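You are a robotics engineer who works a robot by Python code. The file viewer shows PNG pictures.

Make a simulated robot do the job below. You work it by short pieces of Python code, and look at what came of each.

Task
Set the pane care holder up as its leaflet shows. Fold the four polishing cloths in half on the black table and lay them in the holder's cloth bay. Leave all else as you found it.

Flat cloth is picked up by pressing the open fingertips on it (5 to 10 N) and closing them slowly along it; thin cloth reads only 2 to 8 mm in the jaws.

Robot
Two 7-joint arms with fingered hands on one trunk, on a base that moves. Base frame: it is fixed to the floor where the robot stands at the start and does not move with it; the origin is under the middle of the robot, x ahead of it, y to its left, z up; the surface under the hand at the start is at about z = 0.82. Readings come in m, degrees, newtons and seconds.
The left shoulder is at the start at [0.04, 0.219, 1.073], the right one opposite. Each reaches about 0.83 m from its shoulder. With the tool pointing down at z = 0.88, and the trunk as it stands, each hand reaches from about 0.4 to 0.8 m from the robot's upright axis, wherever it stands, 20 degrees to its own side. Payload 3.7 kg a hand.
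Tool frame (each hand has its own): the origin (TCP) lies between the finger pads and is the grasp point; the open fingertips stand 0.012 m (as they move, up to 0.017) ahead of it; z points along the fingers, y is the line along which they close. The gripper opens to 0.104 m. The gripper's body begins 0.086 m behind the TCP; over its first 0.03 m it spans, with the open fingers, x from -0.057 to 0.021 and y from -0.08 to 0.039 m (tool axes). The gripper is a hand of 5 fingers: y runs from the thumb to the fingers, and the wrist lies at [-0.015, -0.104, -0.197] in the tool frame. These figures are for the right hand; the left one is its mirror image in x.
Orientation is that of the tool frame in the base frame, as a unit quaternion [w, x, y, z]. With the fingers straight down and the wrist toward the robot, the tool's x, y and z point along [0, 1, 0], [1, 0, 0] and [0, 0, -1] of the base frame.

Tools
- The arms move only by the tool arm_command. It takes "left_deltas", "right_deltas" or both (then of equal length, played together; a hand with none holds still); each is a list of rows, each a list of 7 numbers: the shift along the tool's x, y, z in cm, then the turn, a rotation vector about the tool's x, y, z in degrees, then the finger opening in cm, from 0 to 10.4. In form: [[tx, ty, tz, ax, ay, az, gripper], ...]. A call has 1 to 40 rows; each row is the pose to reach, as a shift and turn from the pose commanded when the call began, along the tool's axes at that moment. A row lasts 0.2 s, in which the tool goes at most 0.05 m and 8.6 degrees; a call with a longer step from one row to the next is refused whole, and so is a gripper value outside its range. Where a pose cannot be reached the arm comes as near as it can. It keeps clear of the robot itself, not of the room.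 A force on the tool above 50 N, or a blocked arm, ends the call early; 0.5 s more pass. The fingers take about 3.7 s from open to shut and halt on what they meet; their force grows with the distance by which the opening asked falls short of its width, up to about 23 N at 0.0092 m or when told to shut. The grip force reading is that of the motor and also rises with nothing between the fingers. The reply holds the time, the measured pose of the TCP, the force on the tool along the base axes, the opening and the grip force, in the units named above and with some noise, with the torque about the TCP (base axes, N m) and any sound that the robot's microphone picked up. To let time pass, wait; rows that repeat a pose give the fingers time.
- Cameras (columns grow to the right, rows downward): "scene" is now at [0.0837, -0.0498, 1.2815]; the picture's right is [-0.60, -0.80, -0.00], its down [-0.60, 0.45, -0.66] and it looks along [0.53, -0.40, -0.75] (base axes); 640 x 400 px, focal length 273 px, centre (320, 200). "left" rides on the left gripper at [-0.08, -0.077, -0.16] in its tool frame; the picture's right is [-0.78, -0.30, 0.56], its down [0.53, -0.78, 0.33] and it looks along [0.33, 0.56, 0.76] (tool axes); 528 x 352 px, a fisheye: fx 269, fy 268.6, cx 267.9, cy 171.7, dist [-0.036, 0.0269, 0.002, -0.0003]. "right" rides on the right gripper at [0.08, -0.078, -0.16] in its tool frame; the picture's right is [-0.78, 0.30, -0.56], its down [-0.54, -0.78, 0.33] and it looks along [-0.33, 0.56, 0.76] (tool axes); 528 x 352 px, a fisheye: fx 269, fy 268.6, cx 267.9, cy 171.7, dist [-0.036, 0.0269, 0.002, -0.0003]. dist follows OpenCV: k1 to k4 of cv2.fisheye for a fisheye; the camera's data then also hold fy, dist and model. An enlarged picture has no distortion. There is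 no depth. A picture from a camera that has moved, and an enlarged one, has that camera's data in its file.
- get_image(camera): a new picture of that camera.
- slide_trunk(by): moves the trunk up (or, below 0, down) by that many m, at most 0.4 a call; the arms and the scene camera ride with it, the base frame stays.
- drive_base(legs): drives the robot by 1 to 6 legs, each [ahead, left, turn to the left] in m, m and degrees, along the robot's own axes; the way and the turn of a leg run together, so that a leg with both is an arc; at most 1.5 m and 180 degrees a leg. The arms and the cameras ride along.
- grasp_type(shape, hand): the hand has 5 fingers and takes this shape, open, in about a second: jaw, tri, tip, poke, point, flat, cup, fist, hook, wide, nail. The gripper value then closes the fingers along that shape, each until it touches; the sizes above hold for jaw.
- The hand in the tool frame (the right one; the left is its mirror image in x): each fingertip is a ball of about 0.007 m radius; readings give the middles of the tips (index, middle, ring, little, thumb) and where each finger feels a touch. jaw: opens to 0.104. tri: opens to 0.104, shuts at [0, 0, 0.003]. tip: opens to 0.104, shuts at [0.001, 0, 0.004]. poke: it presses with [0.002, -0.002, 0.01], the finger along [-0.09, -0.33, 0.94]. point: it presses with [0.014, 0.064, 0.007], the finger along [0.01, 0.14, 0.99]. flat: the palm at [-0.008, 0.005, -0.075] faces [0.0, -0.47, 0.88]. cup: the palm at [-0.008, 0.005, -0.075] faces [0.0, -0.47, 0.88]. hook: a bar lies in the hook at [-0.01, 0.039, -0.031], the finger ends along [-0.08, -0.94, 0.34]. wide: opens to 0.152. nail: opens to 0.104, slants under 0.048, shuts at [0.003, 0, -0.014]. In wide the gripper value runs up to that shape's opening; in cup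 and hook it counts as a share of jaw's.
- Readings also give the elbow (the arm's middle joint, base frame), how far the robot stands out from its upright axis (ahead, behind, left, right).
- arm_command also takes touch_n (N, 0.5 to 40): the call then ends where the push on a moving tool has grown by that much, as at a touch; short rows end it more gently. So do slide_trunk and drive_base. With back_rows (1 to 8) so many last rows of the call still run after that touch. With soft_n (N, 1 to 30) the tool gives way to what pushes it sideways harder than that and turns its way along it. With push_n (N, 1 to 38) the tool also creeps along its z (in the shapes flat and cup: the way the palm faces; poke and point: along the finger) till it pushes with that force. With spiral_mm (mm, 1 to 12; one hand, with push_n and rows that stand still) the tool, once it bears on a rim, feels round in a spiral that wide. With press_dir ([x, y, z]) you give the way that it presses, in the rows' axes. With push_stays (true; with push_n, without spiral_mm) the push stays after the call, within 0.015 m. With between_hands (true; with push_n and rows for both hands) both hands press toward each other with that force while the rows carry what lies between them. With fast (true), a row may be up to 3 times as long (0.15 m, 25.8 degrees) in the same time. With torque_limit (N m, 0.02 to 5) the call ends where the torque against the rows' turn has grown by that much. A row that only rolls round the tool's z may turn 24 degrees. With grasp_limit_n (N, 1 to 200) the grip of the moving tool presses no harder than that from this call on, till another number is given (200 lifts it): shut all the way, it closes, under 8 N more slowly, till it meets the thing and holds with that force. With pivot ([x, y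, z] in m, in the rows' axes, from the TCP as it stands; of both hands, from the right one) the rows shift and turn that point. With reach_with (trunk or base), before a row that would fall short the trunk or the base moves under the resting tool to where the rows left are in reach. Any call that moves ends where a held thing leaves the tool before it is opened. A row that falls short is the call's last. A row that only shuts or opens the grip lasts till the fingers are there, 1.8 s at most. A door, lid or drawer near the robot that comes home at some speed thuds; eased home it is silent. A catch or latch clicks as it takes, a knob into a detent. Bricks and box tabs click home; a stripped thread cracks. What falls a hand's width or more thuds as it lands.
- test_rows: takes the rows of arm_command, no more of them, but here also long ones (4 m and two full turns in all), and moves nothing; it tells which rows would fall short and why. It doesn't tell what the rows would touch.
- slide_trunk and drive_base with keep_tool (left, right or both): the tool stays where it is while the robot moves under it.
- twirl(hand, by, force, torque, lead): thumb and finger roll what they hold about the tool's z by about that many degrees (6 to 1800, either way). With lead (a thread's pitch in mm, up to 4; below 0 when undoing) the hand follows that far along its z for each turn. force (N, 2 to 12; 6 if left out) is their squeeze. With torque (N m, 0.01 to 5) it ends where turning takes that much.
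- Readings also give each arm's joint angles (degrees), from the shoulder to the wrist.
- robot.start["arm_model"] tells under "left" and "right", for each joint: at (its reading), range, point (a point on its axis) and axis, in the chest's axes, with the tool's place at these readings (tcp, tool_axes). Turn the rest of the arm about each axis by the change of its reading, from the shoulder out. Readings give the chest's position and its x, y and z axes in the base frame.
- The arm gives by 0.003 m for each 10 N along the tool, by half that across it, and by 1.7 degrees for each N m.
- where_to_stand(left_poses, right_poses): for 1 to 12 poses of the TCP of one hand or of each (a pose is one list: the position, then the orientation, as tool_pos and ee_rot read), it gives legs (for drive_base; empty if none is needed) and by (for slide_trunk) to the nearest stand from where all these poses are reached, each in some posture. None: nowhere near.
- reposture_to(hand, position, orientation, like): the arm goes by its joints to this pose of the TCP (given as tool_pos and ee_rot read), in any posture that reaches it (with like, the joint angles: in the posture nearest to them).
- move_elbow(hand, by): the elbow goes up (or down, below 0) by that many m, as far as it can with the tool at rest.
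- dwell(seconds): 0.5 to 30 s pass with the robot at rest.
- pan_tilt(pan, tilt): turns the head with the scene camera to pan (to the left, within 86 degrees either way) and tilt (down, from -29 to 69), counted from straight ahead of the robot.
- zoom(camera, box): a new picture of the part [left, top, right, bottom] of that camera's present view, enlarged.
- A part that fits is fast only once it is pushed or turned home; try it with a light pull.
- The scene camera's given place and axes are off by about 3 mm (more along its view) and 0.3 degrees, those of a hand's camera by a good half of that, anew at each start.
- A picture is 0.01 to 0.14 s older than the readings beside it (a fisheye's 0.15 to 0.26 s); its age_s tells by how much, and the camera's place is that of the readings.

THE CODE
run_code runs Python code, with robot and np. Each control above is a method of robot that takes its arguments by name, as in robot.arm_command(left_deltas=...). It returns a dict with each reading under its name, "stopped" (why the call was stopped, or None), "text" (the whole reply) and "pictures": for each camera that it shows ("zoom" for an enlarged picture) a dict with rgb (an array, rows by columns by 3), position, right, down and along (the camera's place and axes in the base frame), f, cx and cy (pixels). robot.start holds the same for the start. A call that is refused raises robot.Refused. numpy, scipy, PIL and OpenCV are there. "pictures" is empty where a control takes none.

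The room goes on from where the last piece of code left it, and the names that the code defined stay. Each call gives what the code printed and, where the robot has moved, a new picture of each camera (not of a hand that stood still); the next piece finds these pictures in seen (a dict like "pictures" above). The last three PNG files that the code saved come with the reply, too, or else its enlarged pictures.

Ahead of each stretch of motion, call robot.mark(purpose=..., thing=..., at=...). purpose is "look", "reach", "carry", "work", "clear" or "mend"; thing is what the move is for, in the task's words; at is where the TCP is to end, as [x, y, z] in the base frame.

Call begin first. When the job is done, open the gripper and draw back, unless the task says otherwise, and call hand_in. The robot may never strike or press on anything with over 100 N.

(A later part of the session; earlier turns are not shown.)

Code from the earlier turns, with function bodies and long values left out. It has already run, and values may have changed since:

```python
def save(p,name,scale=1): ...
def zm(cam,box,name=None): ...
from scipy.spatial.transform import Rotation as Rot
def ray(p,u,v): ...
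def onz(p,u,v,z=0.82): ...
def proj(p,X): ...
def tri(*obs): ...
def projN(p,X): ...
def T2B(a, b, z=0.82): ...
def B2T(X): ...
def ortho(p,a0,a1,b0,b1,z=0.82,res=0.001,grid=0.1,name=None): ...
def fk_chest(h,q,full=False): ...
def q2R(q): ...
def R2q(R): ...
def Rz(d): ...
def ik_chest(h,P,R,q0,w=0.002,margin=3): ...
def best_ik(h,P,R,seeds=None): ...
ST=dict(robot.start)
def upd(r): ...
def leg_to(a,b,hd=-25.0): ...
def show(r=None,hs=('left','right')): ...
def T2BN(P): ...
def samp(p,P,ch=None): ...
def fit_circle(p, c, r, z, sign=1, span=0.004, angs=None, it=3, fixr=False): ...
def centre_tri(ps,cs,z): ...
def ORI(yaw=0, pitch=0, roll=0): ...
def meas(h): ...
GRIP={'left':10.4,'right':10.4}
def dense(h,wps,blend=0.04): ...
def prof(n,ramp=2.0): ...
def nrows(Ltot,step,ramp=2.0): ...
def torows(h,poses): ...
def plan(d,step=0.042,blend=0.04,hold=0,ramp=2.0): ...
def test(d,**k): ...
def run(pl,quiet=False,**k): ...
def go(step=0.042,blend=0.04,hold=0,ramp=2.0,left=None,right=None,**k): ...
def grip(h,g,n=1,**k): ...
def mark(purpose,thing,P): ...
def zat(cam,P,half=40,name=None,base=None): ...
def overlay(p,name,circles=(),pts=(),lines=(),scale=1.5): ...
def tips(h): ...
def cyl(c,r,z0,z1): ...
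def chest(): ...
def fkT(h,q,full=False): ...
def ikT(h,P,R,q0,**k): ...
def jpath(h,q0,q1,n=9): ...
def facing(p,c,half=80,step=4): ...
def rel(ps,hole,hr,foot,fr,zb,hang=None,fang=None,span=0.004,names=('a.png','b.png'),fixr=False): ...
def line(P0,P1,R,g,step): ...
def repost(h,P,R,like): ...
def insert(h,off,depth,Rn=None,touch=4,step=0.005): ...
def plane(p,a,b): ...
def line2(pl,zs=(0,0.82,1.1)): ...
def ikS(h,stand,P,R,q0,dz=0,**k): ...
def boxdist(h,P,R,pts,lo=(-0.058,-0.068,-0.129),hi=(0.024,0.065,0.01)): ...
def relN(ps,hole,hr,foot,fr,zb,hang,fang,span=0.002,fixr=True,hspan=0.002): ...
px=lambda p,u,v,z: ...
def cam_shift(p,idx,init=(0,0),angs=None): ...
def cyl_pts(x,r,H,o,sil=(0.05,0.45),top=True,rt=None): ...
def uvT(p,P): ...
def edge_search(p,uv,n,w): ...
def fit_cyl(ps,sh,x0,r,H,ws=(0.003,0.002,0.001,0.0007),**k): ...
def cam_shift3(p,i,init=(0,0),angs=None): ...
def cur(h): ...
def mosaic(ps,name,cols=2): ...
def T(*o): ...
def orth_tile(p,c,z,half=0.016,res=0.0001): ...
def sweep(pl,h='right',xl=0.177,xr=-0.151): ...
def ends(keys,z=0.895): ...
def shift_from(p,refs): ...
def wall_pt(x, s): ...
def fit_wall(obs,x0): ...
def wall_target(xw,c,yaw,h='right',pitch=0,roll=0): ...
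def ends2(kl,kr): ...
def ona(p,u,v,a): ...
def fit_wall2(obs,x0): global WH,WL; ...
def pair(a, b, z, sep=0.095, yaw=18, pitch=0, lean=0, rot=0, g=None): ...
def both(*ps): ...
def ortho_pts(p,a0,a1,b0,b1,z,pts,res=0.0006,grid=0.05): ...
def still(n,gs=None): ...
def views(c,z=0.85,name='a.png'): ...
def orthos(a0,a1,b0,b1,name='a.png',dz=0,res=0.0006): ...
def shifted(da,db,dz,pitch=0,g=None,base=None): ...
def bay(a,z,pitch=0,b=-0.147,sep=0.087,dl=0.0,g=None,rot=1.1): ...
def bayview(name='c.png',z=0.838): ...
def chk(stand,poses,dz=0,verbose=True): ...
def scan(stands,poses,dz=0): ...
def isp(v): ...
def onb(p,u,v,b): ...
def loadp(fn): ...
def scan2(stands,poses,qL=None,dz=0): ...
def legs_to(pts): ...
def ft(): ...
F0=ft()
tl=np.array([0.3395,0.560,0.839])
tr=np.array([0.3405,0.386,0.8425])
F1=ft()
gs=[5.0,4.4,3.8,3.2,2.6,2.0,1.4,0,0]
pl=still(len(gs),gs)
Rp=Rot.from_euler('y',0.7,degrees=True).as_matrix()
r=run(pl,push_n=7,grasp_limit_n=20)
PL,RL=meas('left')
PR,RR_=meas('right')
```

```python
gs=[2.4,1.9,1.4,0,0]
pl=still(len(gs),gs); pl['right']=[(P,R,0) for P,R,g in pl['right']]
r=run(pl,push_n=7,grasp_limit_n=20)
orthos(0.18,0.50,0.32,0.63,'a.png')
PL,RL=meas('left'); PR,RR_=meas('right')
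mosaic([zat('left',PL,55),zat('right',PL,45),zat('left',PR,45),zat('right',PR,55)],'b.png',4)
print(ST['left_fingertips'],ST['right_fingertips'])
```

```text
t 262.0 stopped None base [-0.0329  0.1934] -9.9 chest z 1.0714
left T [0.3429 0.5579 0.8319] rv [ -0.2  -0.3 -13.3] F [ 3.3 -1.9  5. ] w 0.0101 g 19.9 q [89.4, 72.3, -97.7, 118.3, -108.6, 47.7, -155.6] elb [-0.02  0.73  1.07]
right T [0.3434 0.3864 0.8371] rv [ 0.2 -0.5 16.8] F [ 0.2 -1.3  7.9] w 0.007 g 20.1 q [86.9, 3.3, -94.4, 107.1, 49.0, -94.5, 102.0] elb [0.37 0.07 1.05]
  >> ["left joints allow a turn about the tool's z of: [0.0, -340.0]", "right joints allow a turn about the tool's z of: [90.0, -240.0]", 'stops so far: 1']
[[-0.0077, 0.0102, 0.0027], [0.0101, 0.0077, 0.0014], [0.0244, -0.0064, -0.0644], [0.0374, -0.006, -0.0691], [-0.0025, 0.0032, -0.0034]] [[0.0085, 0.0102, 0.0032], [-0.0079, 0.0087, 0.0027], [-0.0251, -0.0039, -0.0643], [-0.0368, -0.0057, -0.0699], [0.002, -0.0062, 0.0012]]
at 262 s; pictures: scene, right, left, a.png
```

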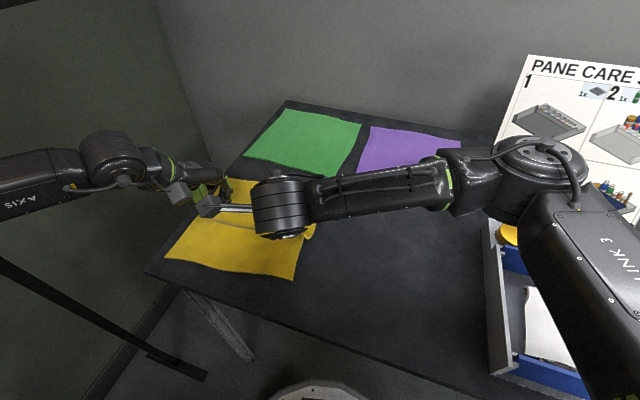

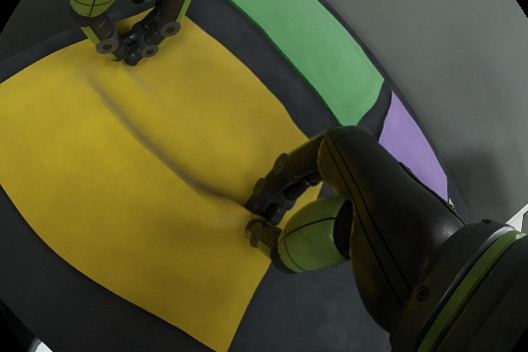

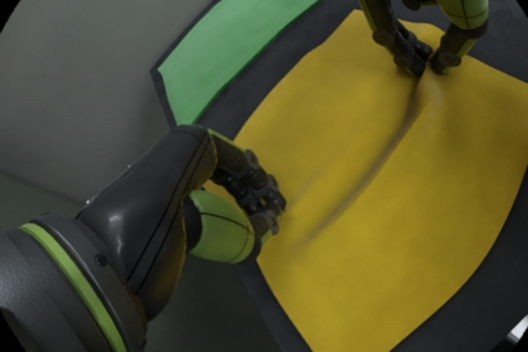

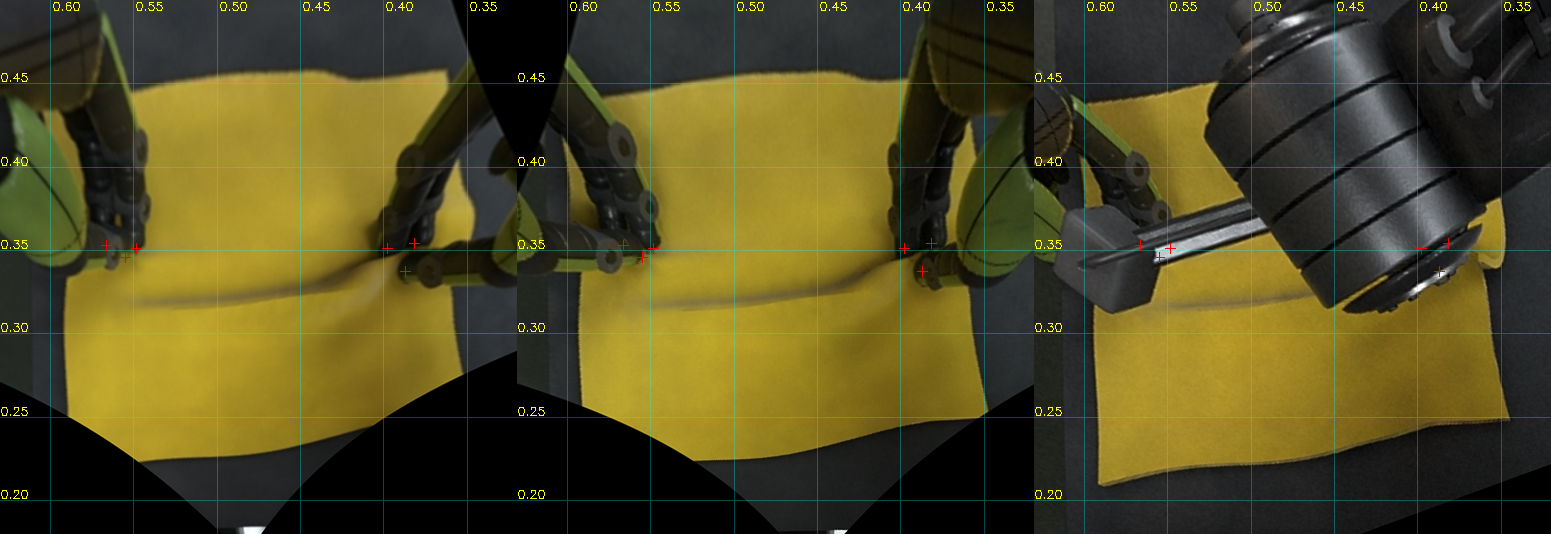

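View b.png

```text
The path b.png is not an absolute path, it should start with `/`. Maybe you meant /b.png?
```

```python
mosaic([zat('left',PL,45),zat('right',PL,35)],'c.png',2)
```

```text
at 262 s; pictures: c.png
```

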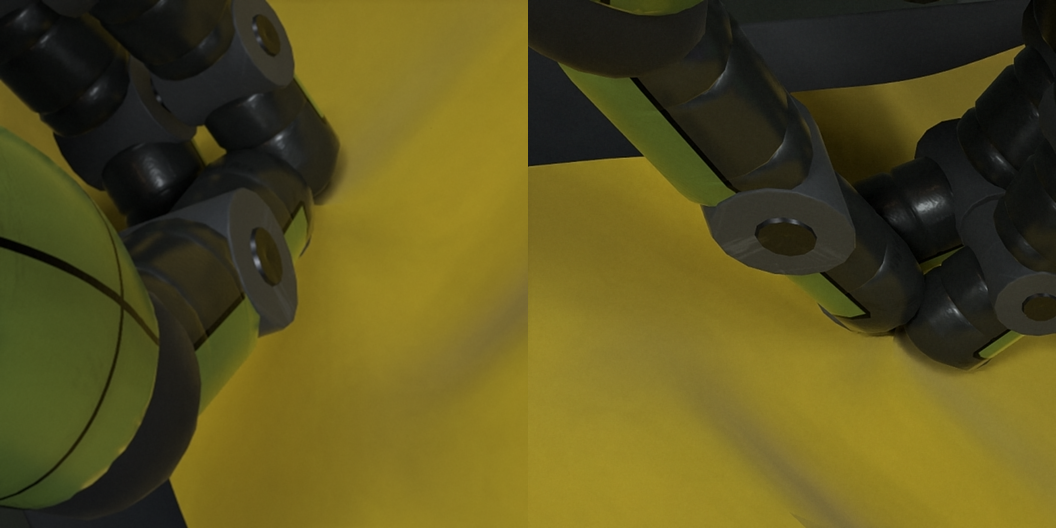

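```python
mark('mend','yellow cloth',(0.329,0.558,0.846))
PL,RL=meas('left')
RL0=pair(0,0,0,yaw=15,rot=1.9)['left'][1]
run({'left':[(PL+[0,0,0.008],RL0,0),(PL+[-0.004,0,0.015],RL0,2.0),(np.array([0.332,0.558,0.847]),RL0,4.0),(np.array([0.329,0.558,0.846]),RL0,5.6),(np.array([0.329,0.558,0.846]),RL0,5.6)]})
orthos(0.18,0.50,0.32,0.63,'a.png')
```

```text
t 263.5 stopped None base [-0.033   0.1935] -9.9 chest z 1.0712
left T [0.3277 0.5587 0.8429] rv [  0.1   0.4 -13.3] F [-0.3 -0.4 -0.1] w 0.0542 g 0.0 q [90.5, 74.7, -96.7, 121.2, -107.5, 50.3, -155.9] elb [-0.03  0.73  1.07]
  >> ["left joints allow a turn about the tool's z of: [0.0, -340.0]", 'stops so far: 1']
at 263 s; pictures: scene, left, a.png
```

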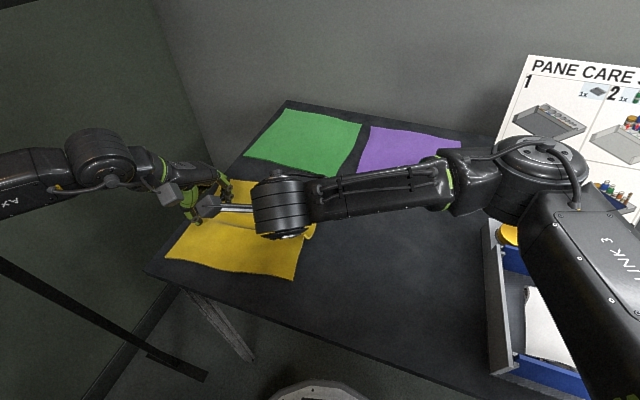

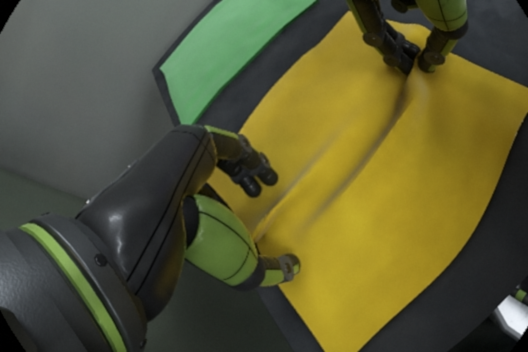

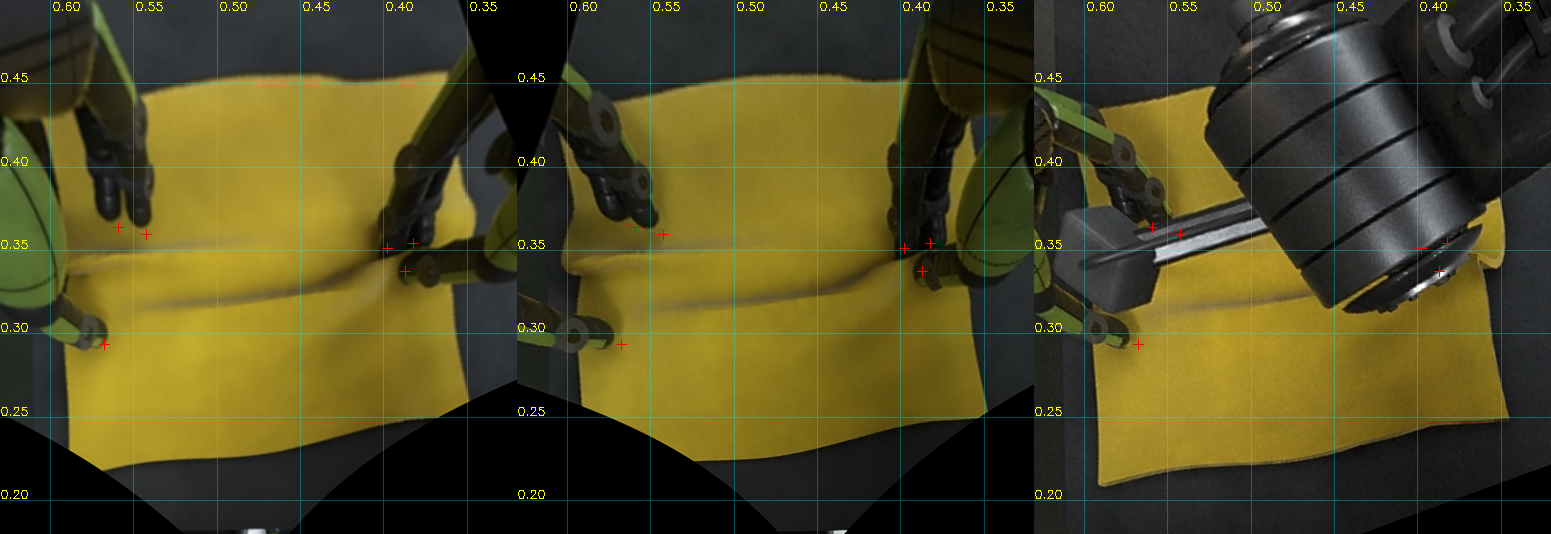

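```python
mark('mend','yellow cloth',(0.331,0.558,0.834))
RL1=pair(0,0,0,yaw=15,rot=1.9,pitch=0.4)['left'][1]
Pq=np.array([0.331,0.558,0.8385])
run({'left':[(Pq,RL1,5.6)]},quiet=True)
P,R=cur('left')
r=run({'left':[(P,R,5.6)]*5},push_n=7)
F=B2T(ST['left_ft_force'])-F0['left'][0]; M=B2T(ST['left_torque'])-F0['left'][1]; R=meas('left')[1]; Ft=R.T@F; Mt=R.T@M
print('cop y %.4f'%((Mt[0]+0.011*Ft[1])/Ft[2]),ST['left_fingertips'])
P,R=cur('left')
r=run({'left':[(P,R,g) for g in [5.0,4.4,3.8,3.2,2.6,2.0,1.4,0,0]]},push_n=7,grasp_limit_n=20)
print(ST['left_fingertips'])
orthos(0.18,0.50,0.32,0.63,'a.png')
PL,RL=meas('left'); mosaic([zat('left',PL,45),zat('right',PL,35)],'c.png',2)
```

```text
>> ["left joints allow a turn about the tool's z of: [10.0, -340.0]", 'stops so far: 1']
t 265.9 stopped None base [-0.0329  0.1934] -9.9 chest z 1.0713
left T [0.3316 0.5584 0.8332] rv [  0.2  -0.5 -12.8] F [-1.6 -0.1  6.5] w 0.0554 g 0.0 q [88.8, 74.2, -97.1, 120.8, -110.3, 48.3, -154.2] elb [-0.03  0.73  1.07]
  >> ["left joints allow a turn about the tool's z of: [10.0, -340.0]", 'stops so far: 1']
cop y -0.0013 [[-0.0092, 0.0339, 0.0042], [0.0084, 0.0342, 0.0027], [0.0246, -0.0072, -0.0554], [0.0357, -0.008, -0.0623], [0.0003, -0.0352, 0.0028]]
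t 268.8 stopped None base [-0.0329  0.1934] -9.9 chest z 1.0714
left T [0.3344 0.5579 0.8324] rv [  0.1  -1.  -12.9] F [ 4.9 -0.8  8.3] w 0.0144 g 20.0 q [88.5, 74.2, -97.1, 120.7, -110.8, 47.5, -154.1] elb [-0.03  0.73  1.07]
  >> ["left joints allow a turn about the tool's z of: [10.0, -340.0]", 'stops so far: 1']
[[-0.0088, 0.0165, 0.003], [0.008, 0.0142, 0.0024], [0.0248, -0.0048, -0.0643], [0.0375, -0.0054, -0.0696], [-0.0024, -0.0032, -0.0001]]
at 269 s; pictures: scene, left, a.png, c.png
```

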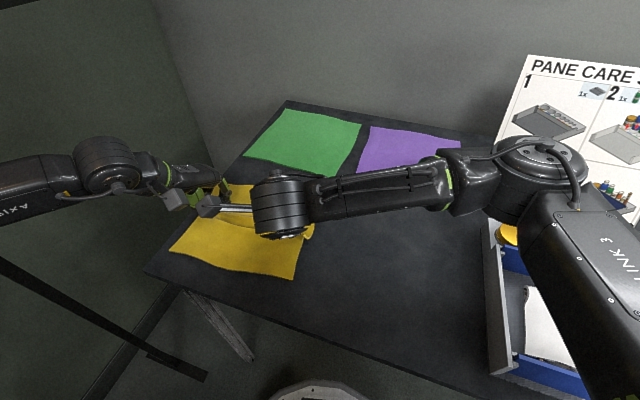

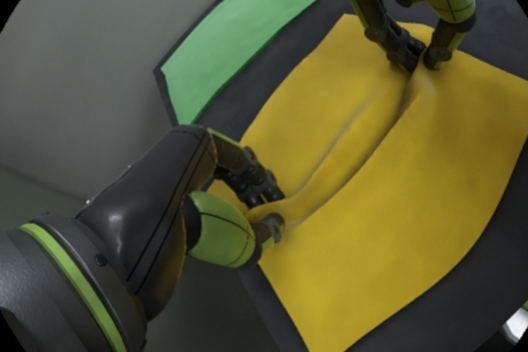

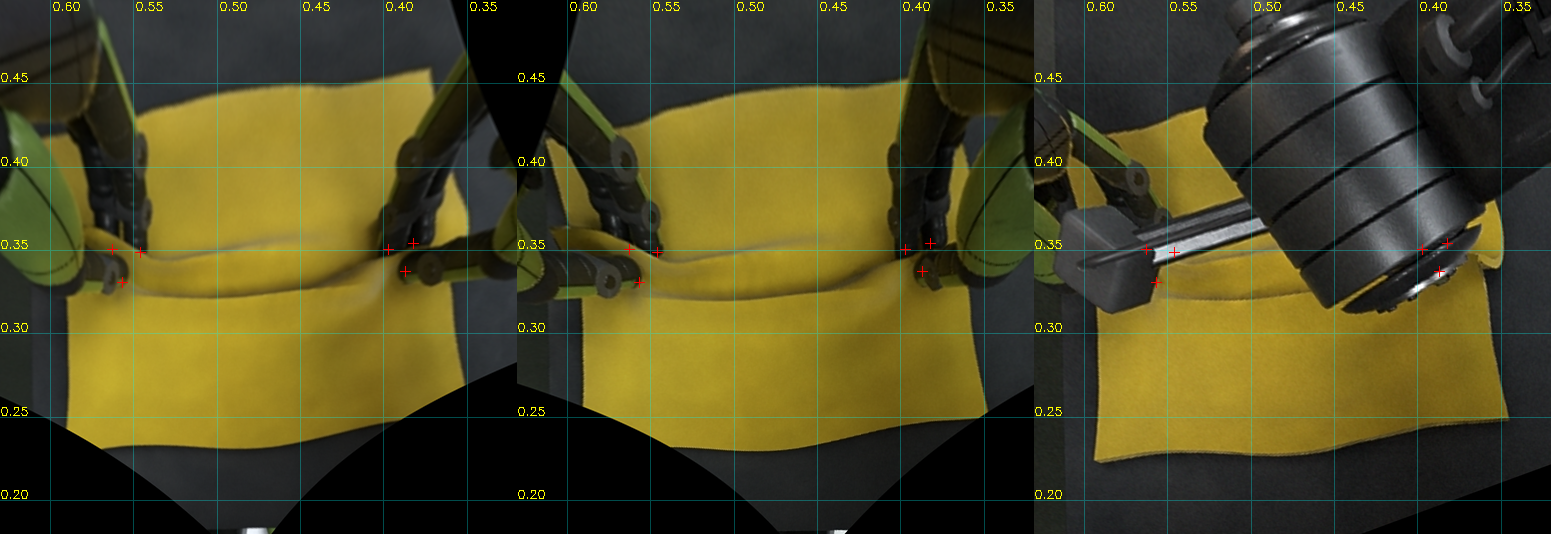

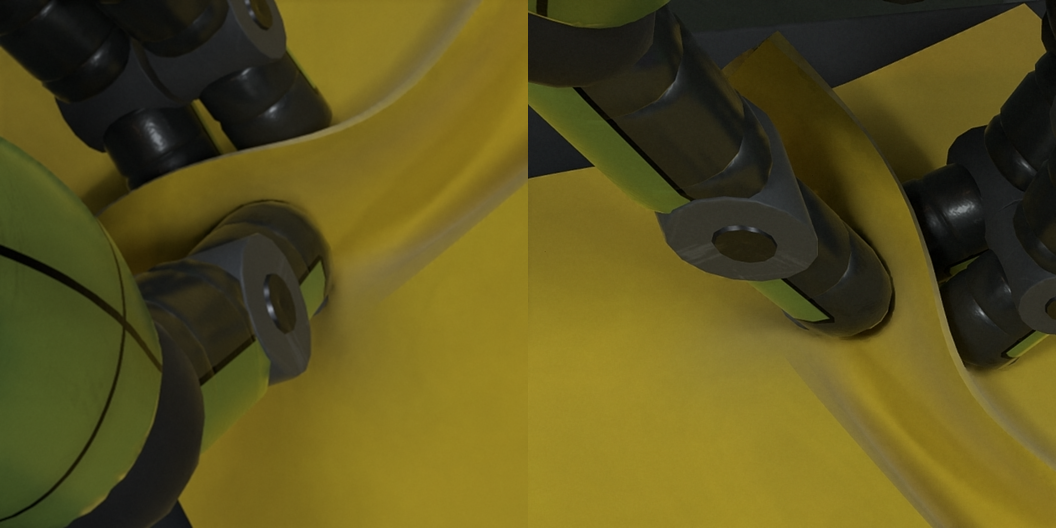

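```python
mark('mend','yellow cloth',(0.354,0.553,0.834))
P,R=cur('left'); ydir=R[:,1].copy(); ydir[2]=0
gs=[1.4,2.0,2.7,3.4,4.1,4.8,5.4,5.4]
r=run({'left':[(P+ydir*(g-1.2)*0.005,R,g) for g in gs]},push_n=6)
print(ST['left_fingertips'])
orthos(0.18,0.50,0.32,0.63,'a.png')
```

```text
t 270.9 stopped None base [-0.0329  0.1934] -9.9 chest z 1.0714
left T [0.3529 0.5539 0.8316] rv [  0.2  -0.4 -12.8] F [ 1.5 -0.8  3. ] w 0.0362 g 7.8 q [88.4, 70.2, -96.6, 117.3, -110.3, 48.5, -153.6] elb [-0.    0.73  1.07]
  >> ["left joints allow a turn about the tool's z of: [10.0, -340.0]", 'stops so far: 1']
[[-0.0088, 0.0234, 0.002], [0.0093, 0.022, 0.0014], [0.0252, -0.0072, -0.0599], [0.0361, -0.0063, -0.065], [-0.0021, -0.0106, -0.0006]]
at 271 s; pictures: scene, left, a.png
```

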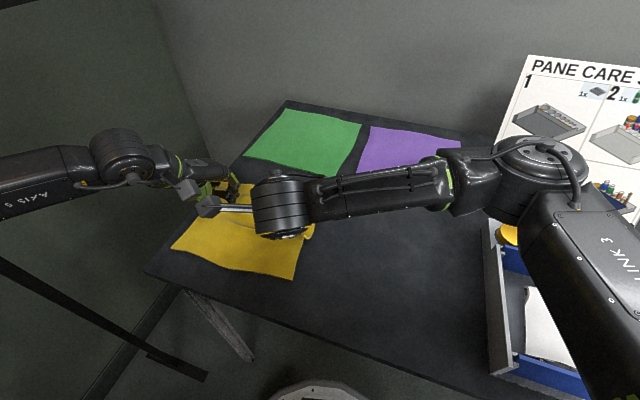

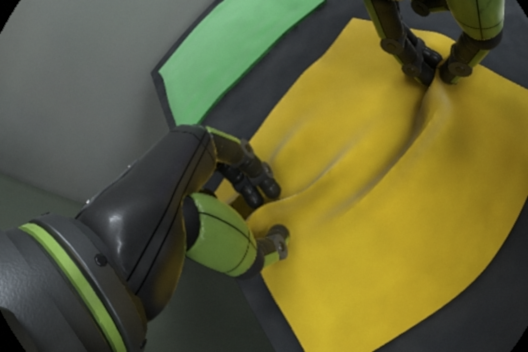

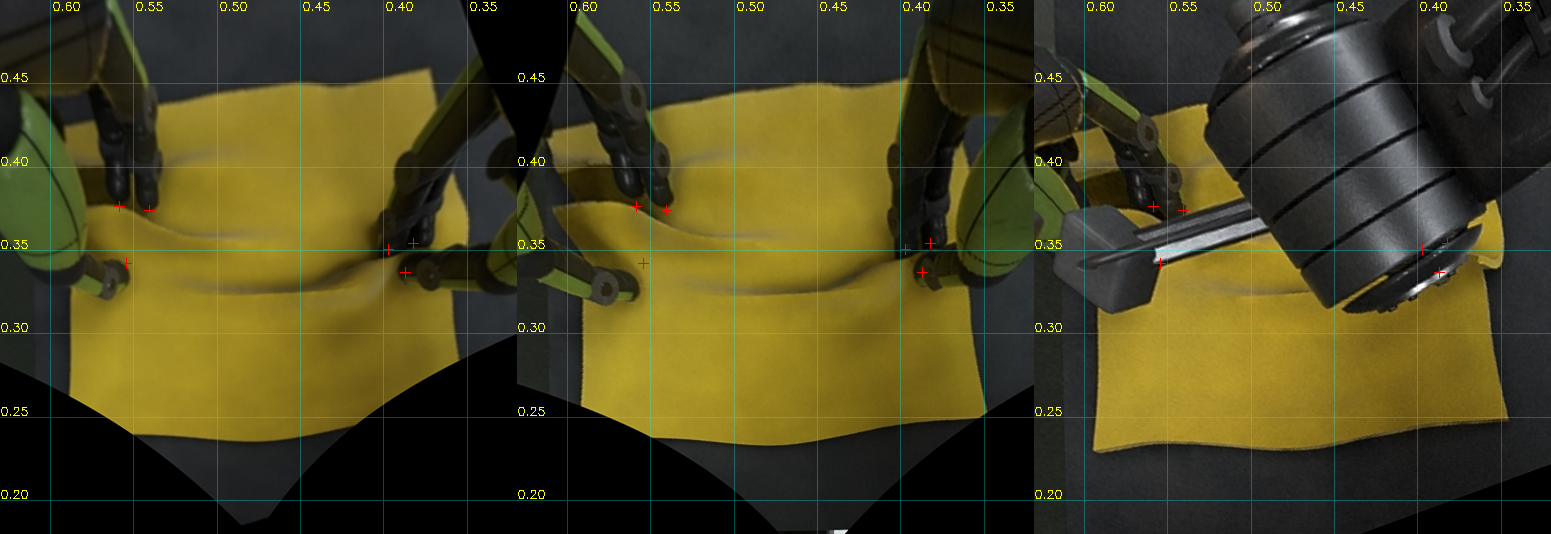

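```python
mark('mend','yellow cloth',(0.46,0.55,0.834))
P,R=meas('left'); GRIP['left']=4.0
go(left=[(P+[0,0,0.028],RL0,4.0),(np.array([0.418,0.548,0.862]),RL0,1.2),(np.array([0.421,0.548,0.8385]),RL0,0.6)],step=0.025,blend=0.015,hold=1)
orthos(0.18,0.50,0.32,0.63,'a.png')
```

```text
t 273.2 stopped None base [-0.0329  0.1934] -9.9 chest z 1.0716
left T [0.4204 0.5476 0.8359] rv [ -0.1   0.1 -13.3] F [-0.2  0.   0.3] w 0.0072 g 0.0 q [87.9, 58.5, -94.1, 103.2, -105.4, 49.4, -158.1] elb [0.06 0.71 1.06]
  >> ["left joints allow a turn about the tool's z of: [0.0, -340.0]", 'stops so far: 1']
at 273 s; pictures: scene, left, a.png
```

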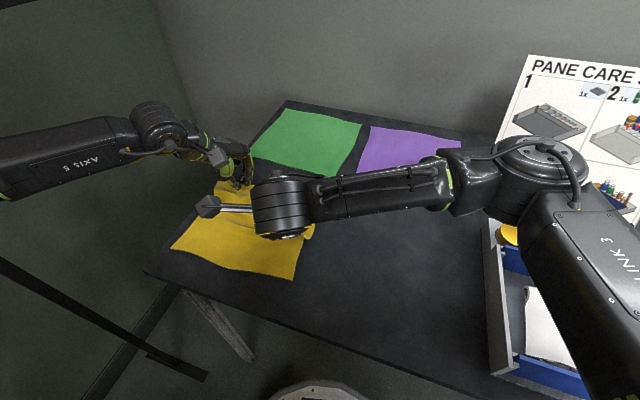

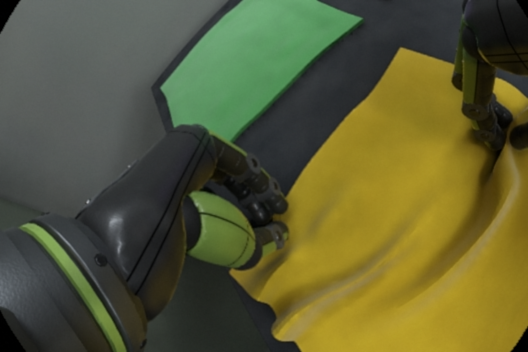

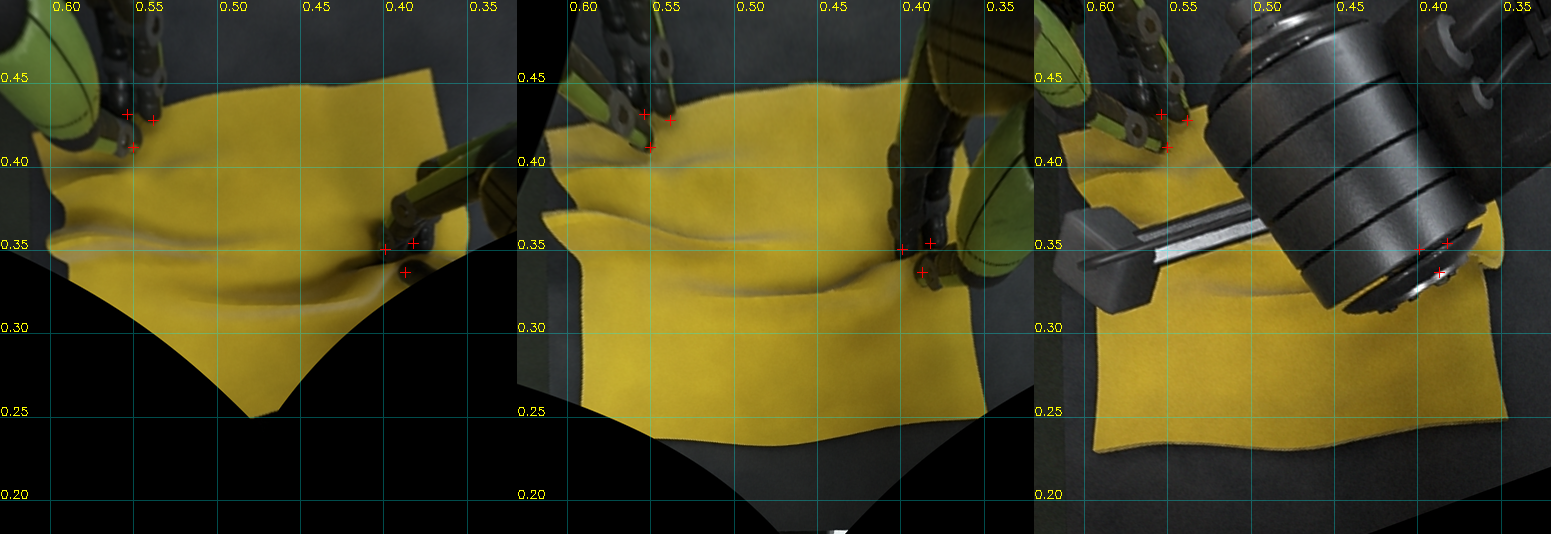

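```python
R5=pair(0,0,0,yaw=15,rot=1.9,pitch=4)['left'][1]
P0=np.array([0.416,0.548,0.8345])
rows=[(P0,R5,0.6)]*3+[(P0+np.array([1,-0.06,0])*s,R5,0.6) for s in (0.005,0.013,0.022,0.031,0.039,0.045)]
r=run({'left':rows},push_n=5)
orthos(0.18,0.50,0.32,0.63,'a.png')
```

```text
t 275.5 stopped None base [-0.0329  0.1934] -9.9 chest z 1.0716
left T [0.4597 0.5459 0.8334] rv [  0.8  -3.8 -12.7] F [-1.   0.2  0.9] w 0.0067 g 0.1 q [86.2, 53.8, -93.3, 97.3, -108.9, 45.7, -157.5] elb [0.08 0.7  1.06]
  >> ["left joints allow a turn about the tool's z of: [0.0, -190.0]", 'stops so far: 1']
at 275 s; pictures: scene, left, a.png
```

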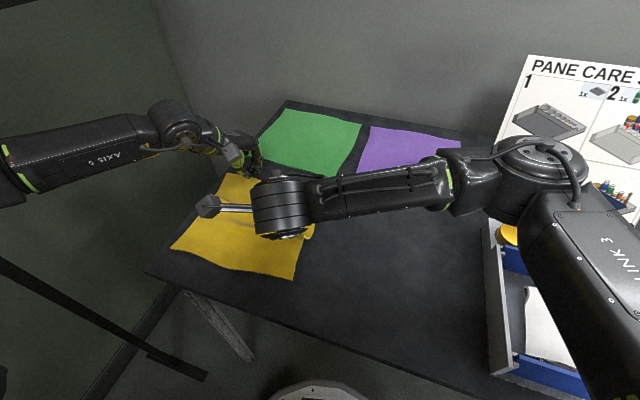

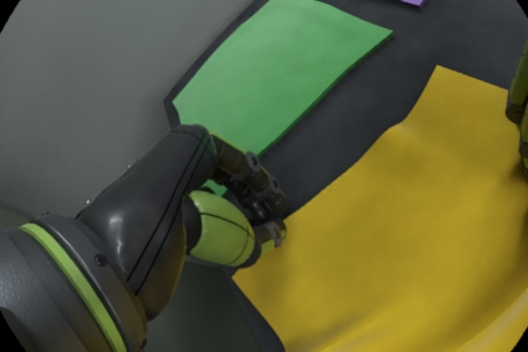

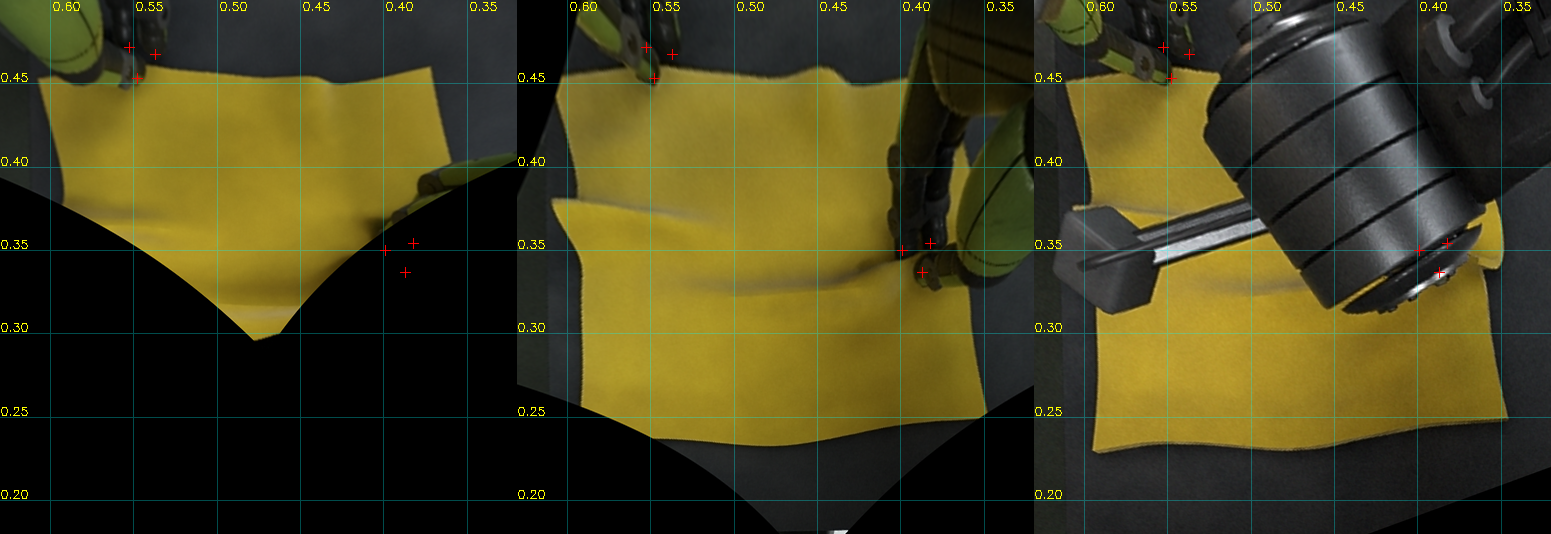

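```python
mark('mend','yellow cloth',(0.344,0.556,0.834))
P,R=meas('left')
RLp=pair(0,0,0,yaw=15,rot=1.9,pitch=1.5)['left'][1]
go(left=[(P+[0,0,0.03],RLp,1.2),(np.array([0.346,0.556,0.866]),RLp,3.5),(np.array([0.345,0.556,0.8385]),RLp,3.5)],step=0.03,blend=0.015,hold=1)
P,R=cur('left')
r=run({'left':[(P,R,3.5)]*4},push_n=9)
F=B2T(ST['left_ft_force'])-F0['left'][0]; M=B2T(ST['left_torque'])-F0['left'][1]; R=meas('left')[1]; Ft=R.T@F; Mt=R.T@M
print('cop y %.4f'%((Mt[0]+0.011*Ft[1])/Ft[2]),ST['left_fingertips'])
orthos(0.18,0.50,0.32,0.63,'a.png')
PL,RL=meas('left'); mosaic([zat('left',PL,55),zat('right',PL,45)],'c.png',2)
```

```text
t 277.5 stopped None base [-0.0329  0.1934] -9.9 chest z 1.0716
left T [0.3459 0.556  0.8381] rv [  0.   -1.7 -13.3] F [-0.1 -0.4  0.1] w 0.036 g 0.0 q [85.3, 72.4, -92.2, 119.0, -110.0, 48.9, -155.2] elb [-0.02  0.73  1.06]
  >> ["left joints allow a turn about the tool's z of: [10.0, -340.0]", 'stops so far: 1']
t 278.8 stopped None base [-0.033   0.1935] -9.9 chest z 1.0717
left T [0.3462 0.5562 0.8339] rv [  0.1  -1.7 -13.3] F [-0.8 -0.2  9.9] w 0.0331 g 0.1 q [84.5, 72.3, -92.3, 118.8, -110.9, 48.2, -155.0] elb [-0.02  0.73  1.06]
  >> ["left joints allow a turn about the tool's z of: [10.0, -340.0]", 'stops so far: 1']
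cop y -0.0145 [[-0.0093, 0.0241, 0.0036], [0.0094, 0.0242, 0.0045], [0.0252, -0.0076, -0.0558], [0.036, -0.0077, -0.063], [-0.0008, -0.0248, 0.0035]]
at 279 s; pictures: scene, left, a.png, c.png
```

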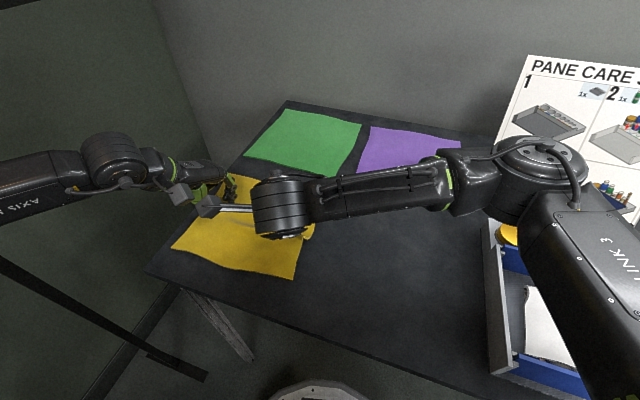

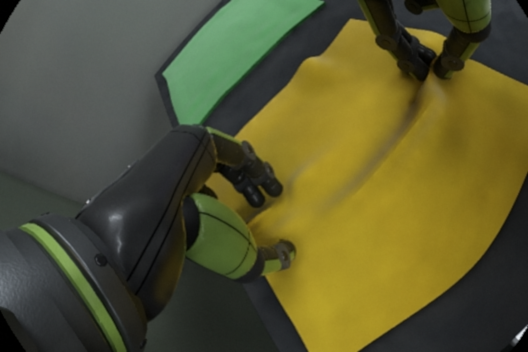

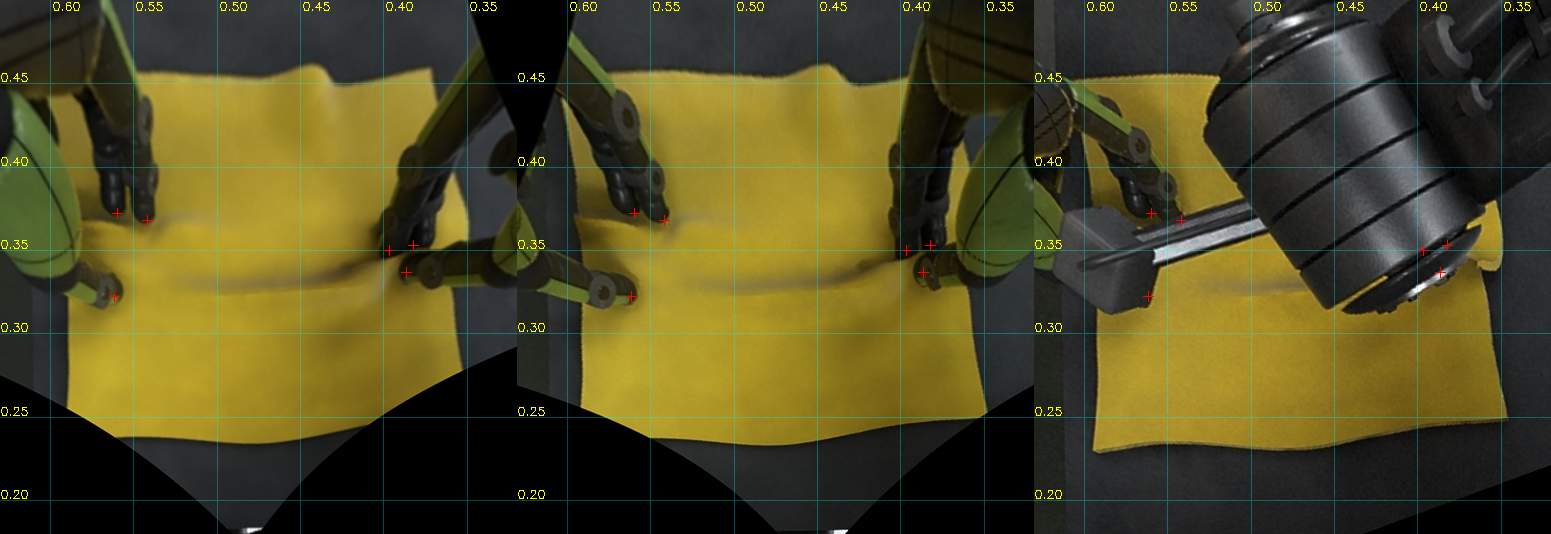

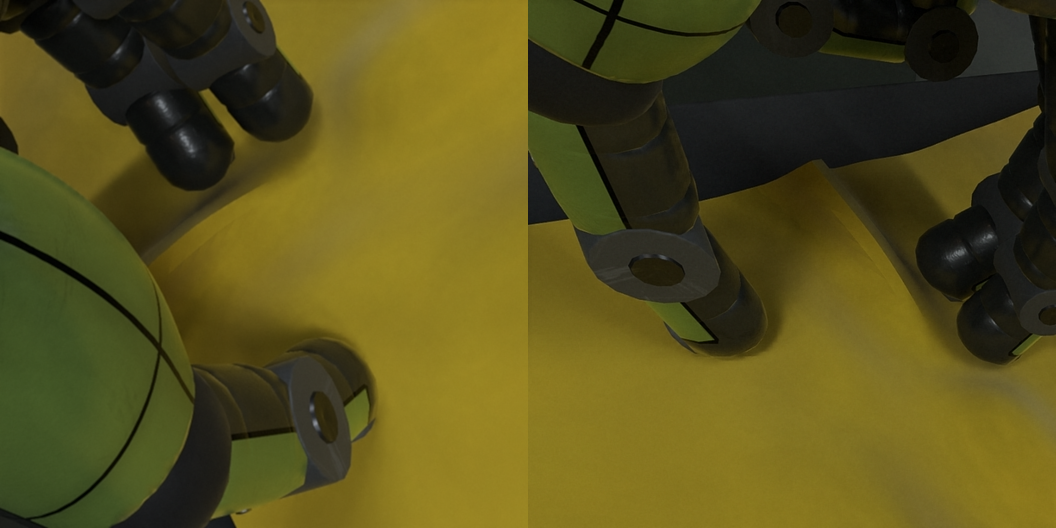

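```python
P,R=cur('left')
r=run({'left':[(P,R,g) for g in [3.0,2.5,2.0,1.4,0,0]]},push_n=9,grasp_limit_n=20)
print(ST['left_fingertips'])
orthos(0.18,0.50,0.32,0.63,'a.png')
PL,RL=meas('left'); mosaic([zat('left',PL,55),zat('right',PL,45)],'c.png',2)
```

```text
t 281.1 stopped None base [-0.0329  0.1934] -9.9 chest z 1.0716
left T [0.3478 0.5553 0.833 ] rv [  0.   -2.1 -13.3] F [ 1.3 -0.4  9.5] w 0.0086 g 19.8 q [84.2, 72.2, -92.3, 118.7, -111.3, 47.7, -154.7] elb [-0.02  0.73  1.06]
  >> ["left joints allow a turn about the tool's z of: [10.0, -340.0]", 'stops so far: 1']
[[-0.0081, 0.0093, 0.0043], [0.008, 0.0103, 0.0017], [0.0246, -0.0053, -0.065], [0.0369, -0.0056, -0.0696], [-0.0017, -0.0037, -0.0003]]
at 281 s; pictures: scene, left, a.png, c.png
```

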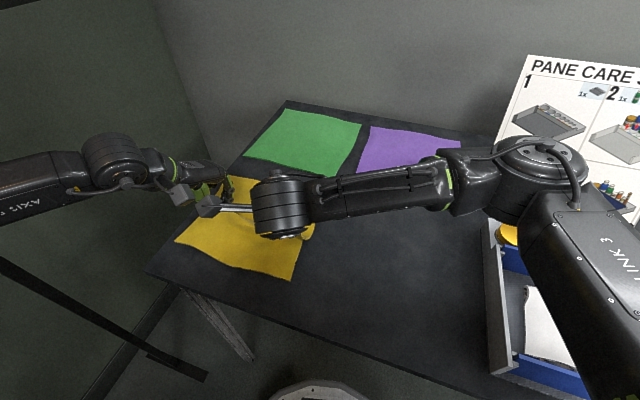

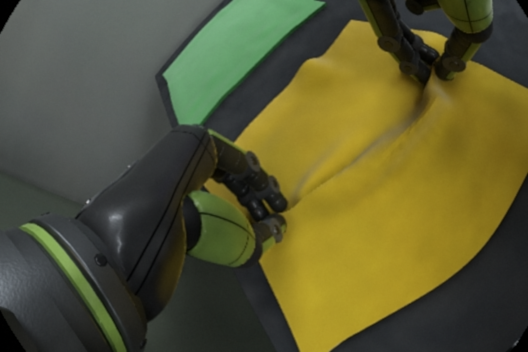

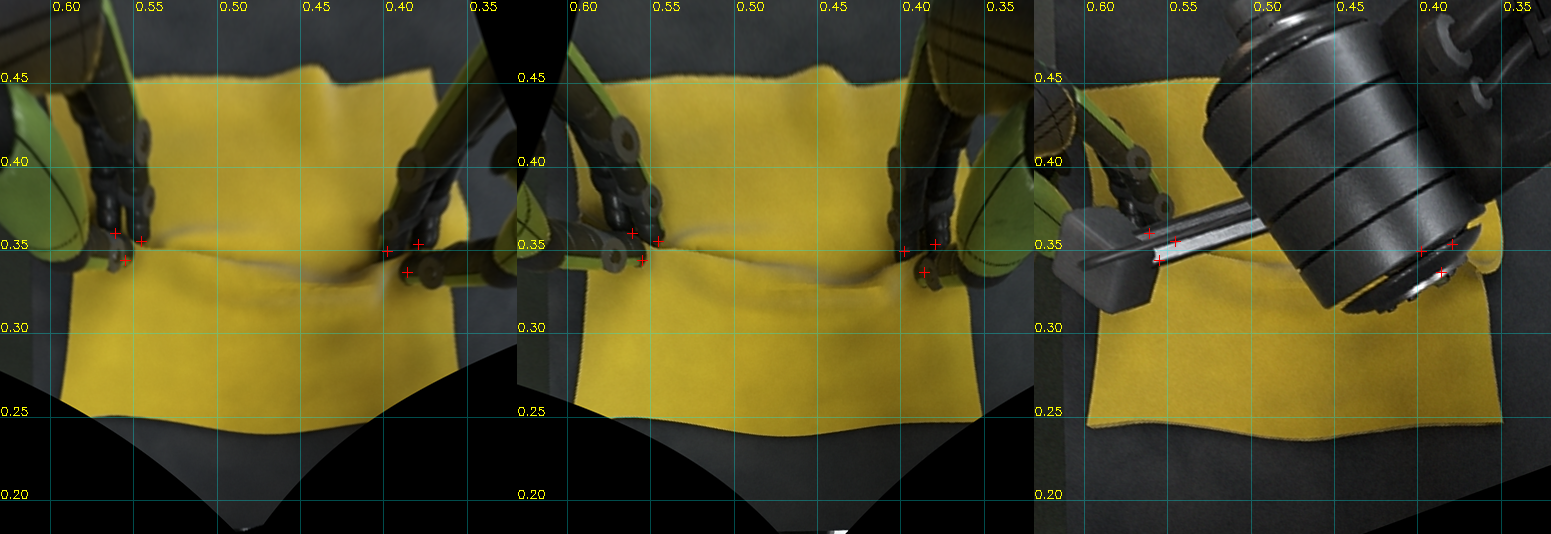

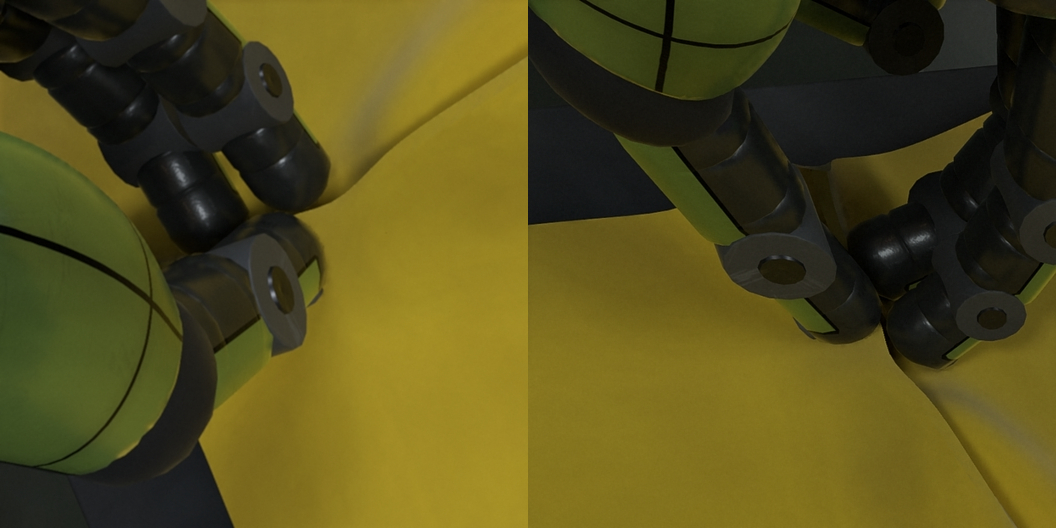

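```python
P,R=meas('left')
r=run({'left':[(P+[0,0,0.007],R,0),(P+[0,0,0.016],R,0),(P+[0,0,0.016],R,0)]})
print(ST['left_fingertips'])
orthos(0.18,0.50,0.32,0.63,'a.png')
PL,RL=meas('left'); mosaic([zat('left',PL,55),zat('right',PL,45)],'c.png',2)
```

```text
t 282.2 stopped None base [-0.0329  0.1934] -9.9 chest z 1.0713
left T [0.3462 0.556  0.8436] rv [ -0.   -1.5 -13.3] F [-0.4 -0.4  0.2] w 0.0036 g 20.4 q [85.5, 72.4, -91.3, 119.0, -109.2, 49.8, -155.6] elb [-0.02  0.73  1.06]
  >> ["left joints allow a turn about the tool's z of: [0.0, -340.0]", 'stops so far: 1']
[[-0.0106, 0.0081, 0.0036], [0.0092, 0.0085, 0.0029], [0.0246, -0.0047, -0.0664], [0.0369, -0.0056, -0.0696], [-0.0027, -0.004, 0.0006]]
at 282 s; pictures: scene, left, a.png, c.png
```

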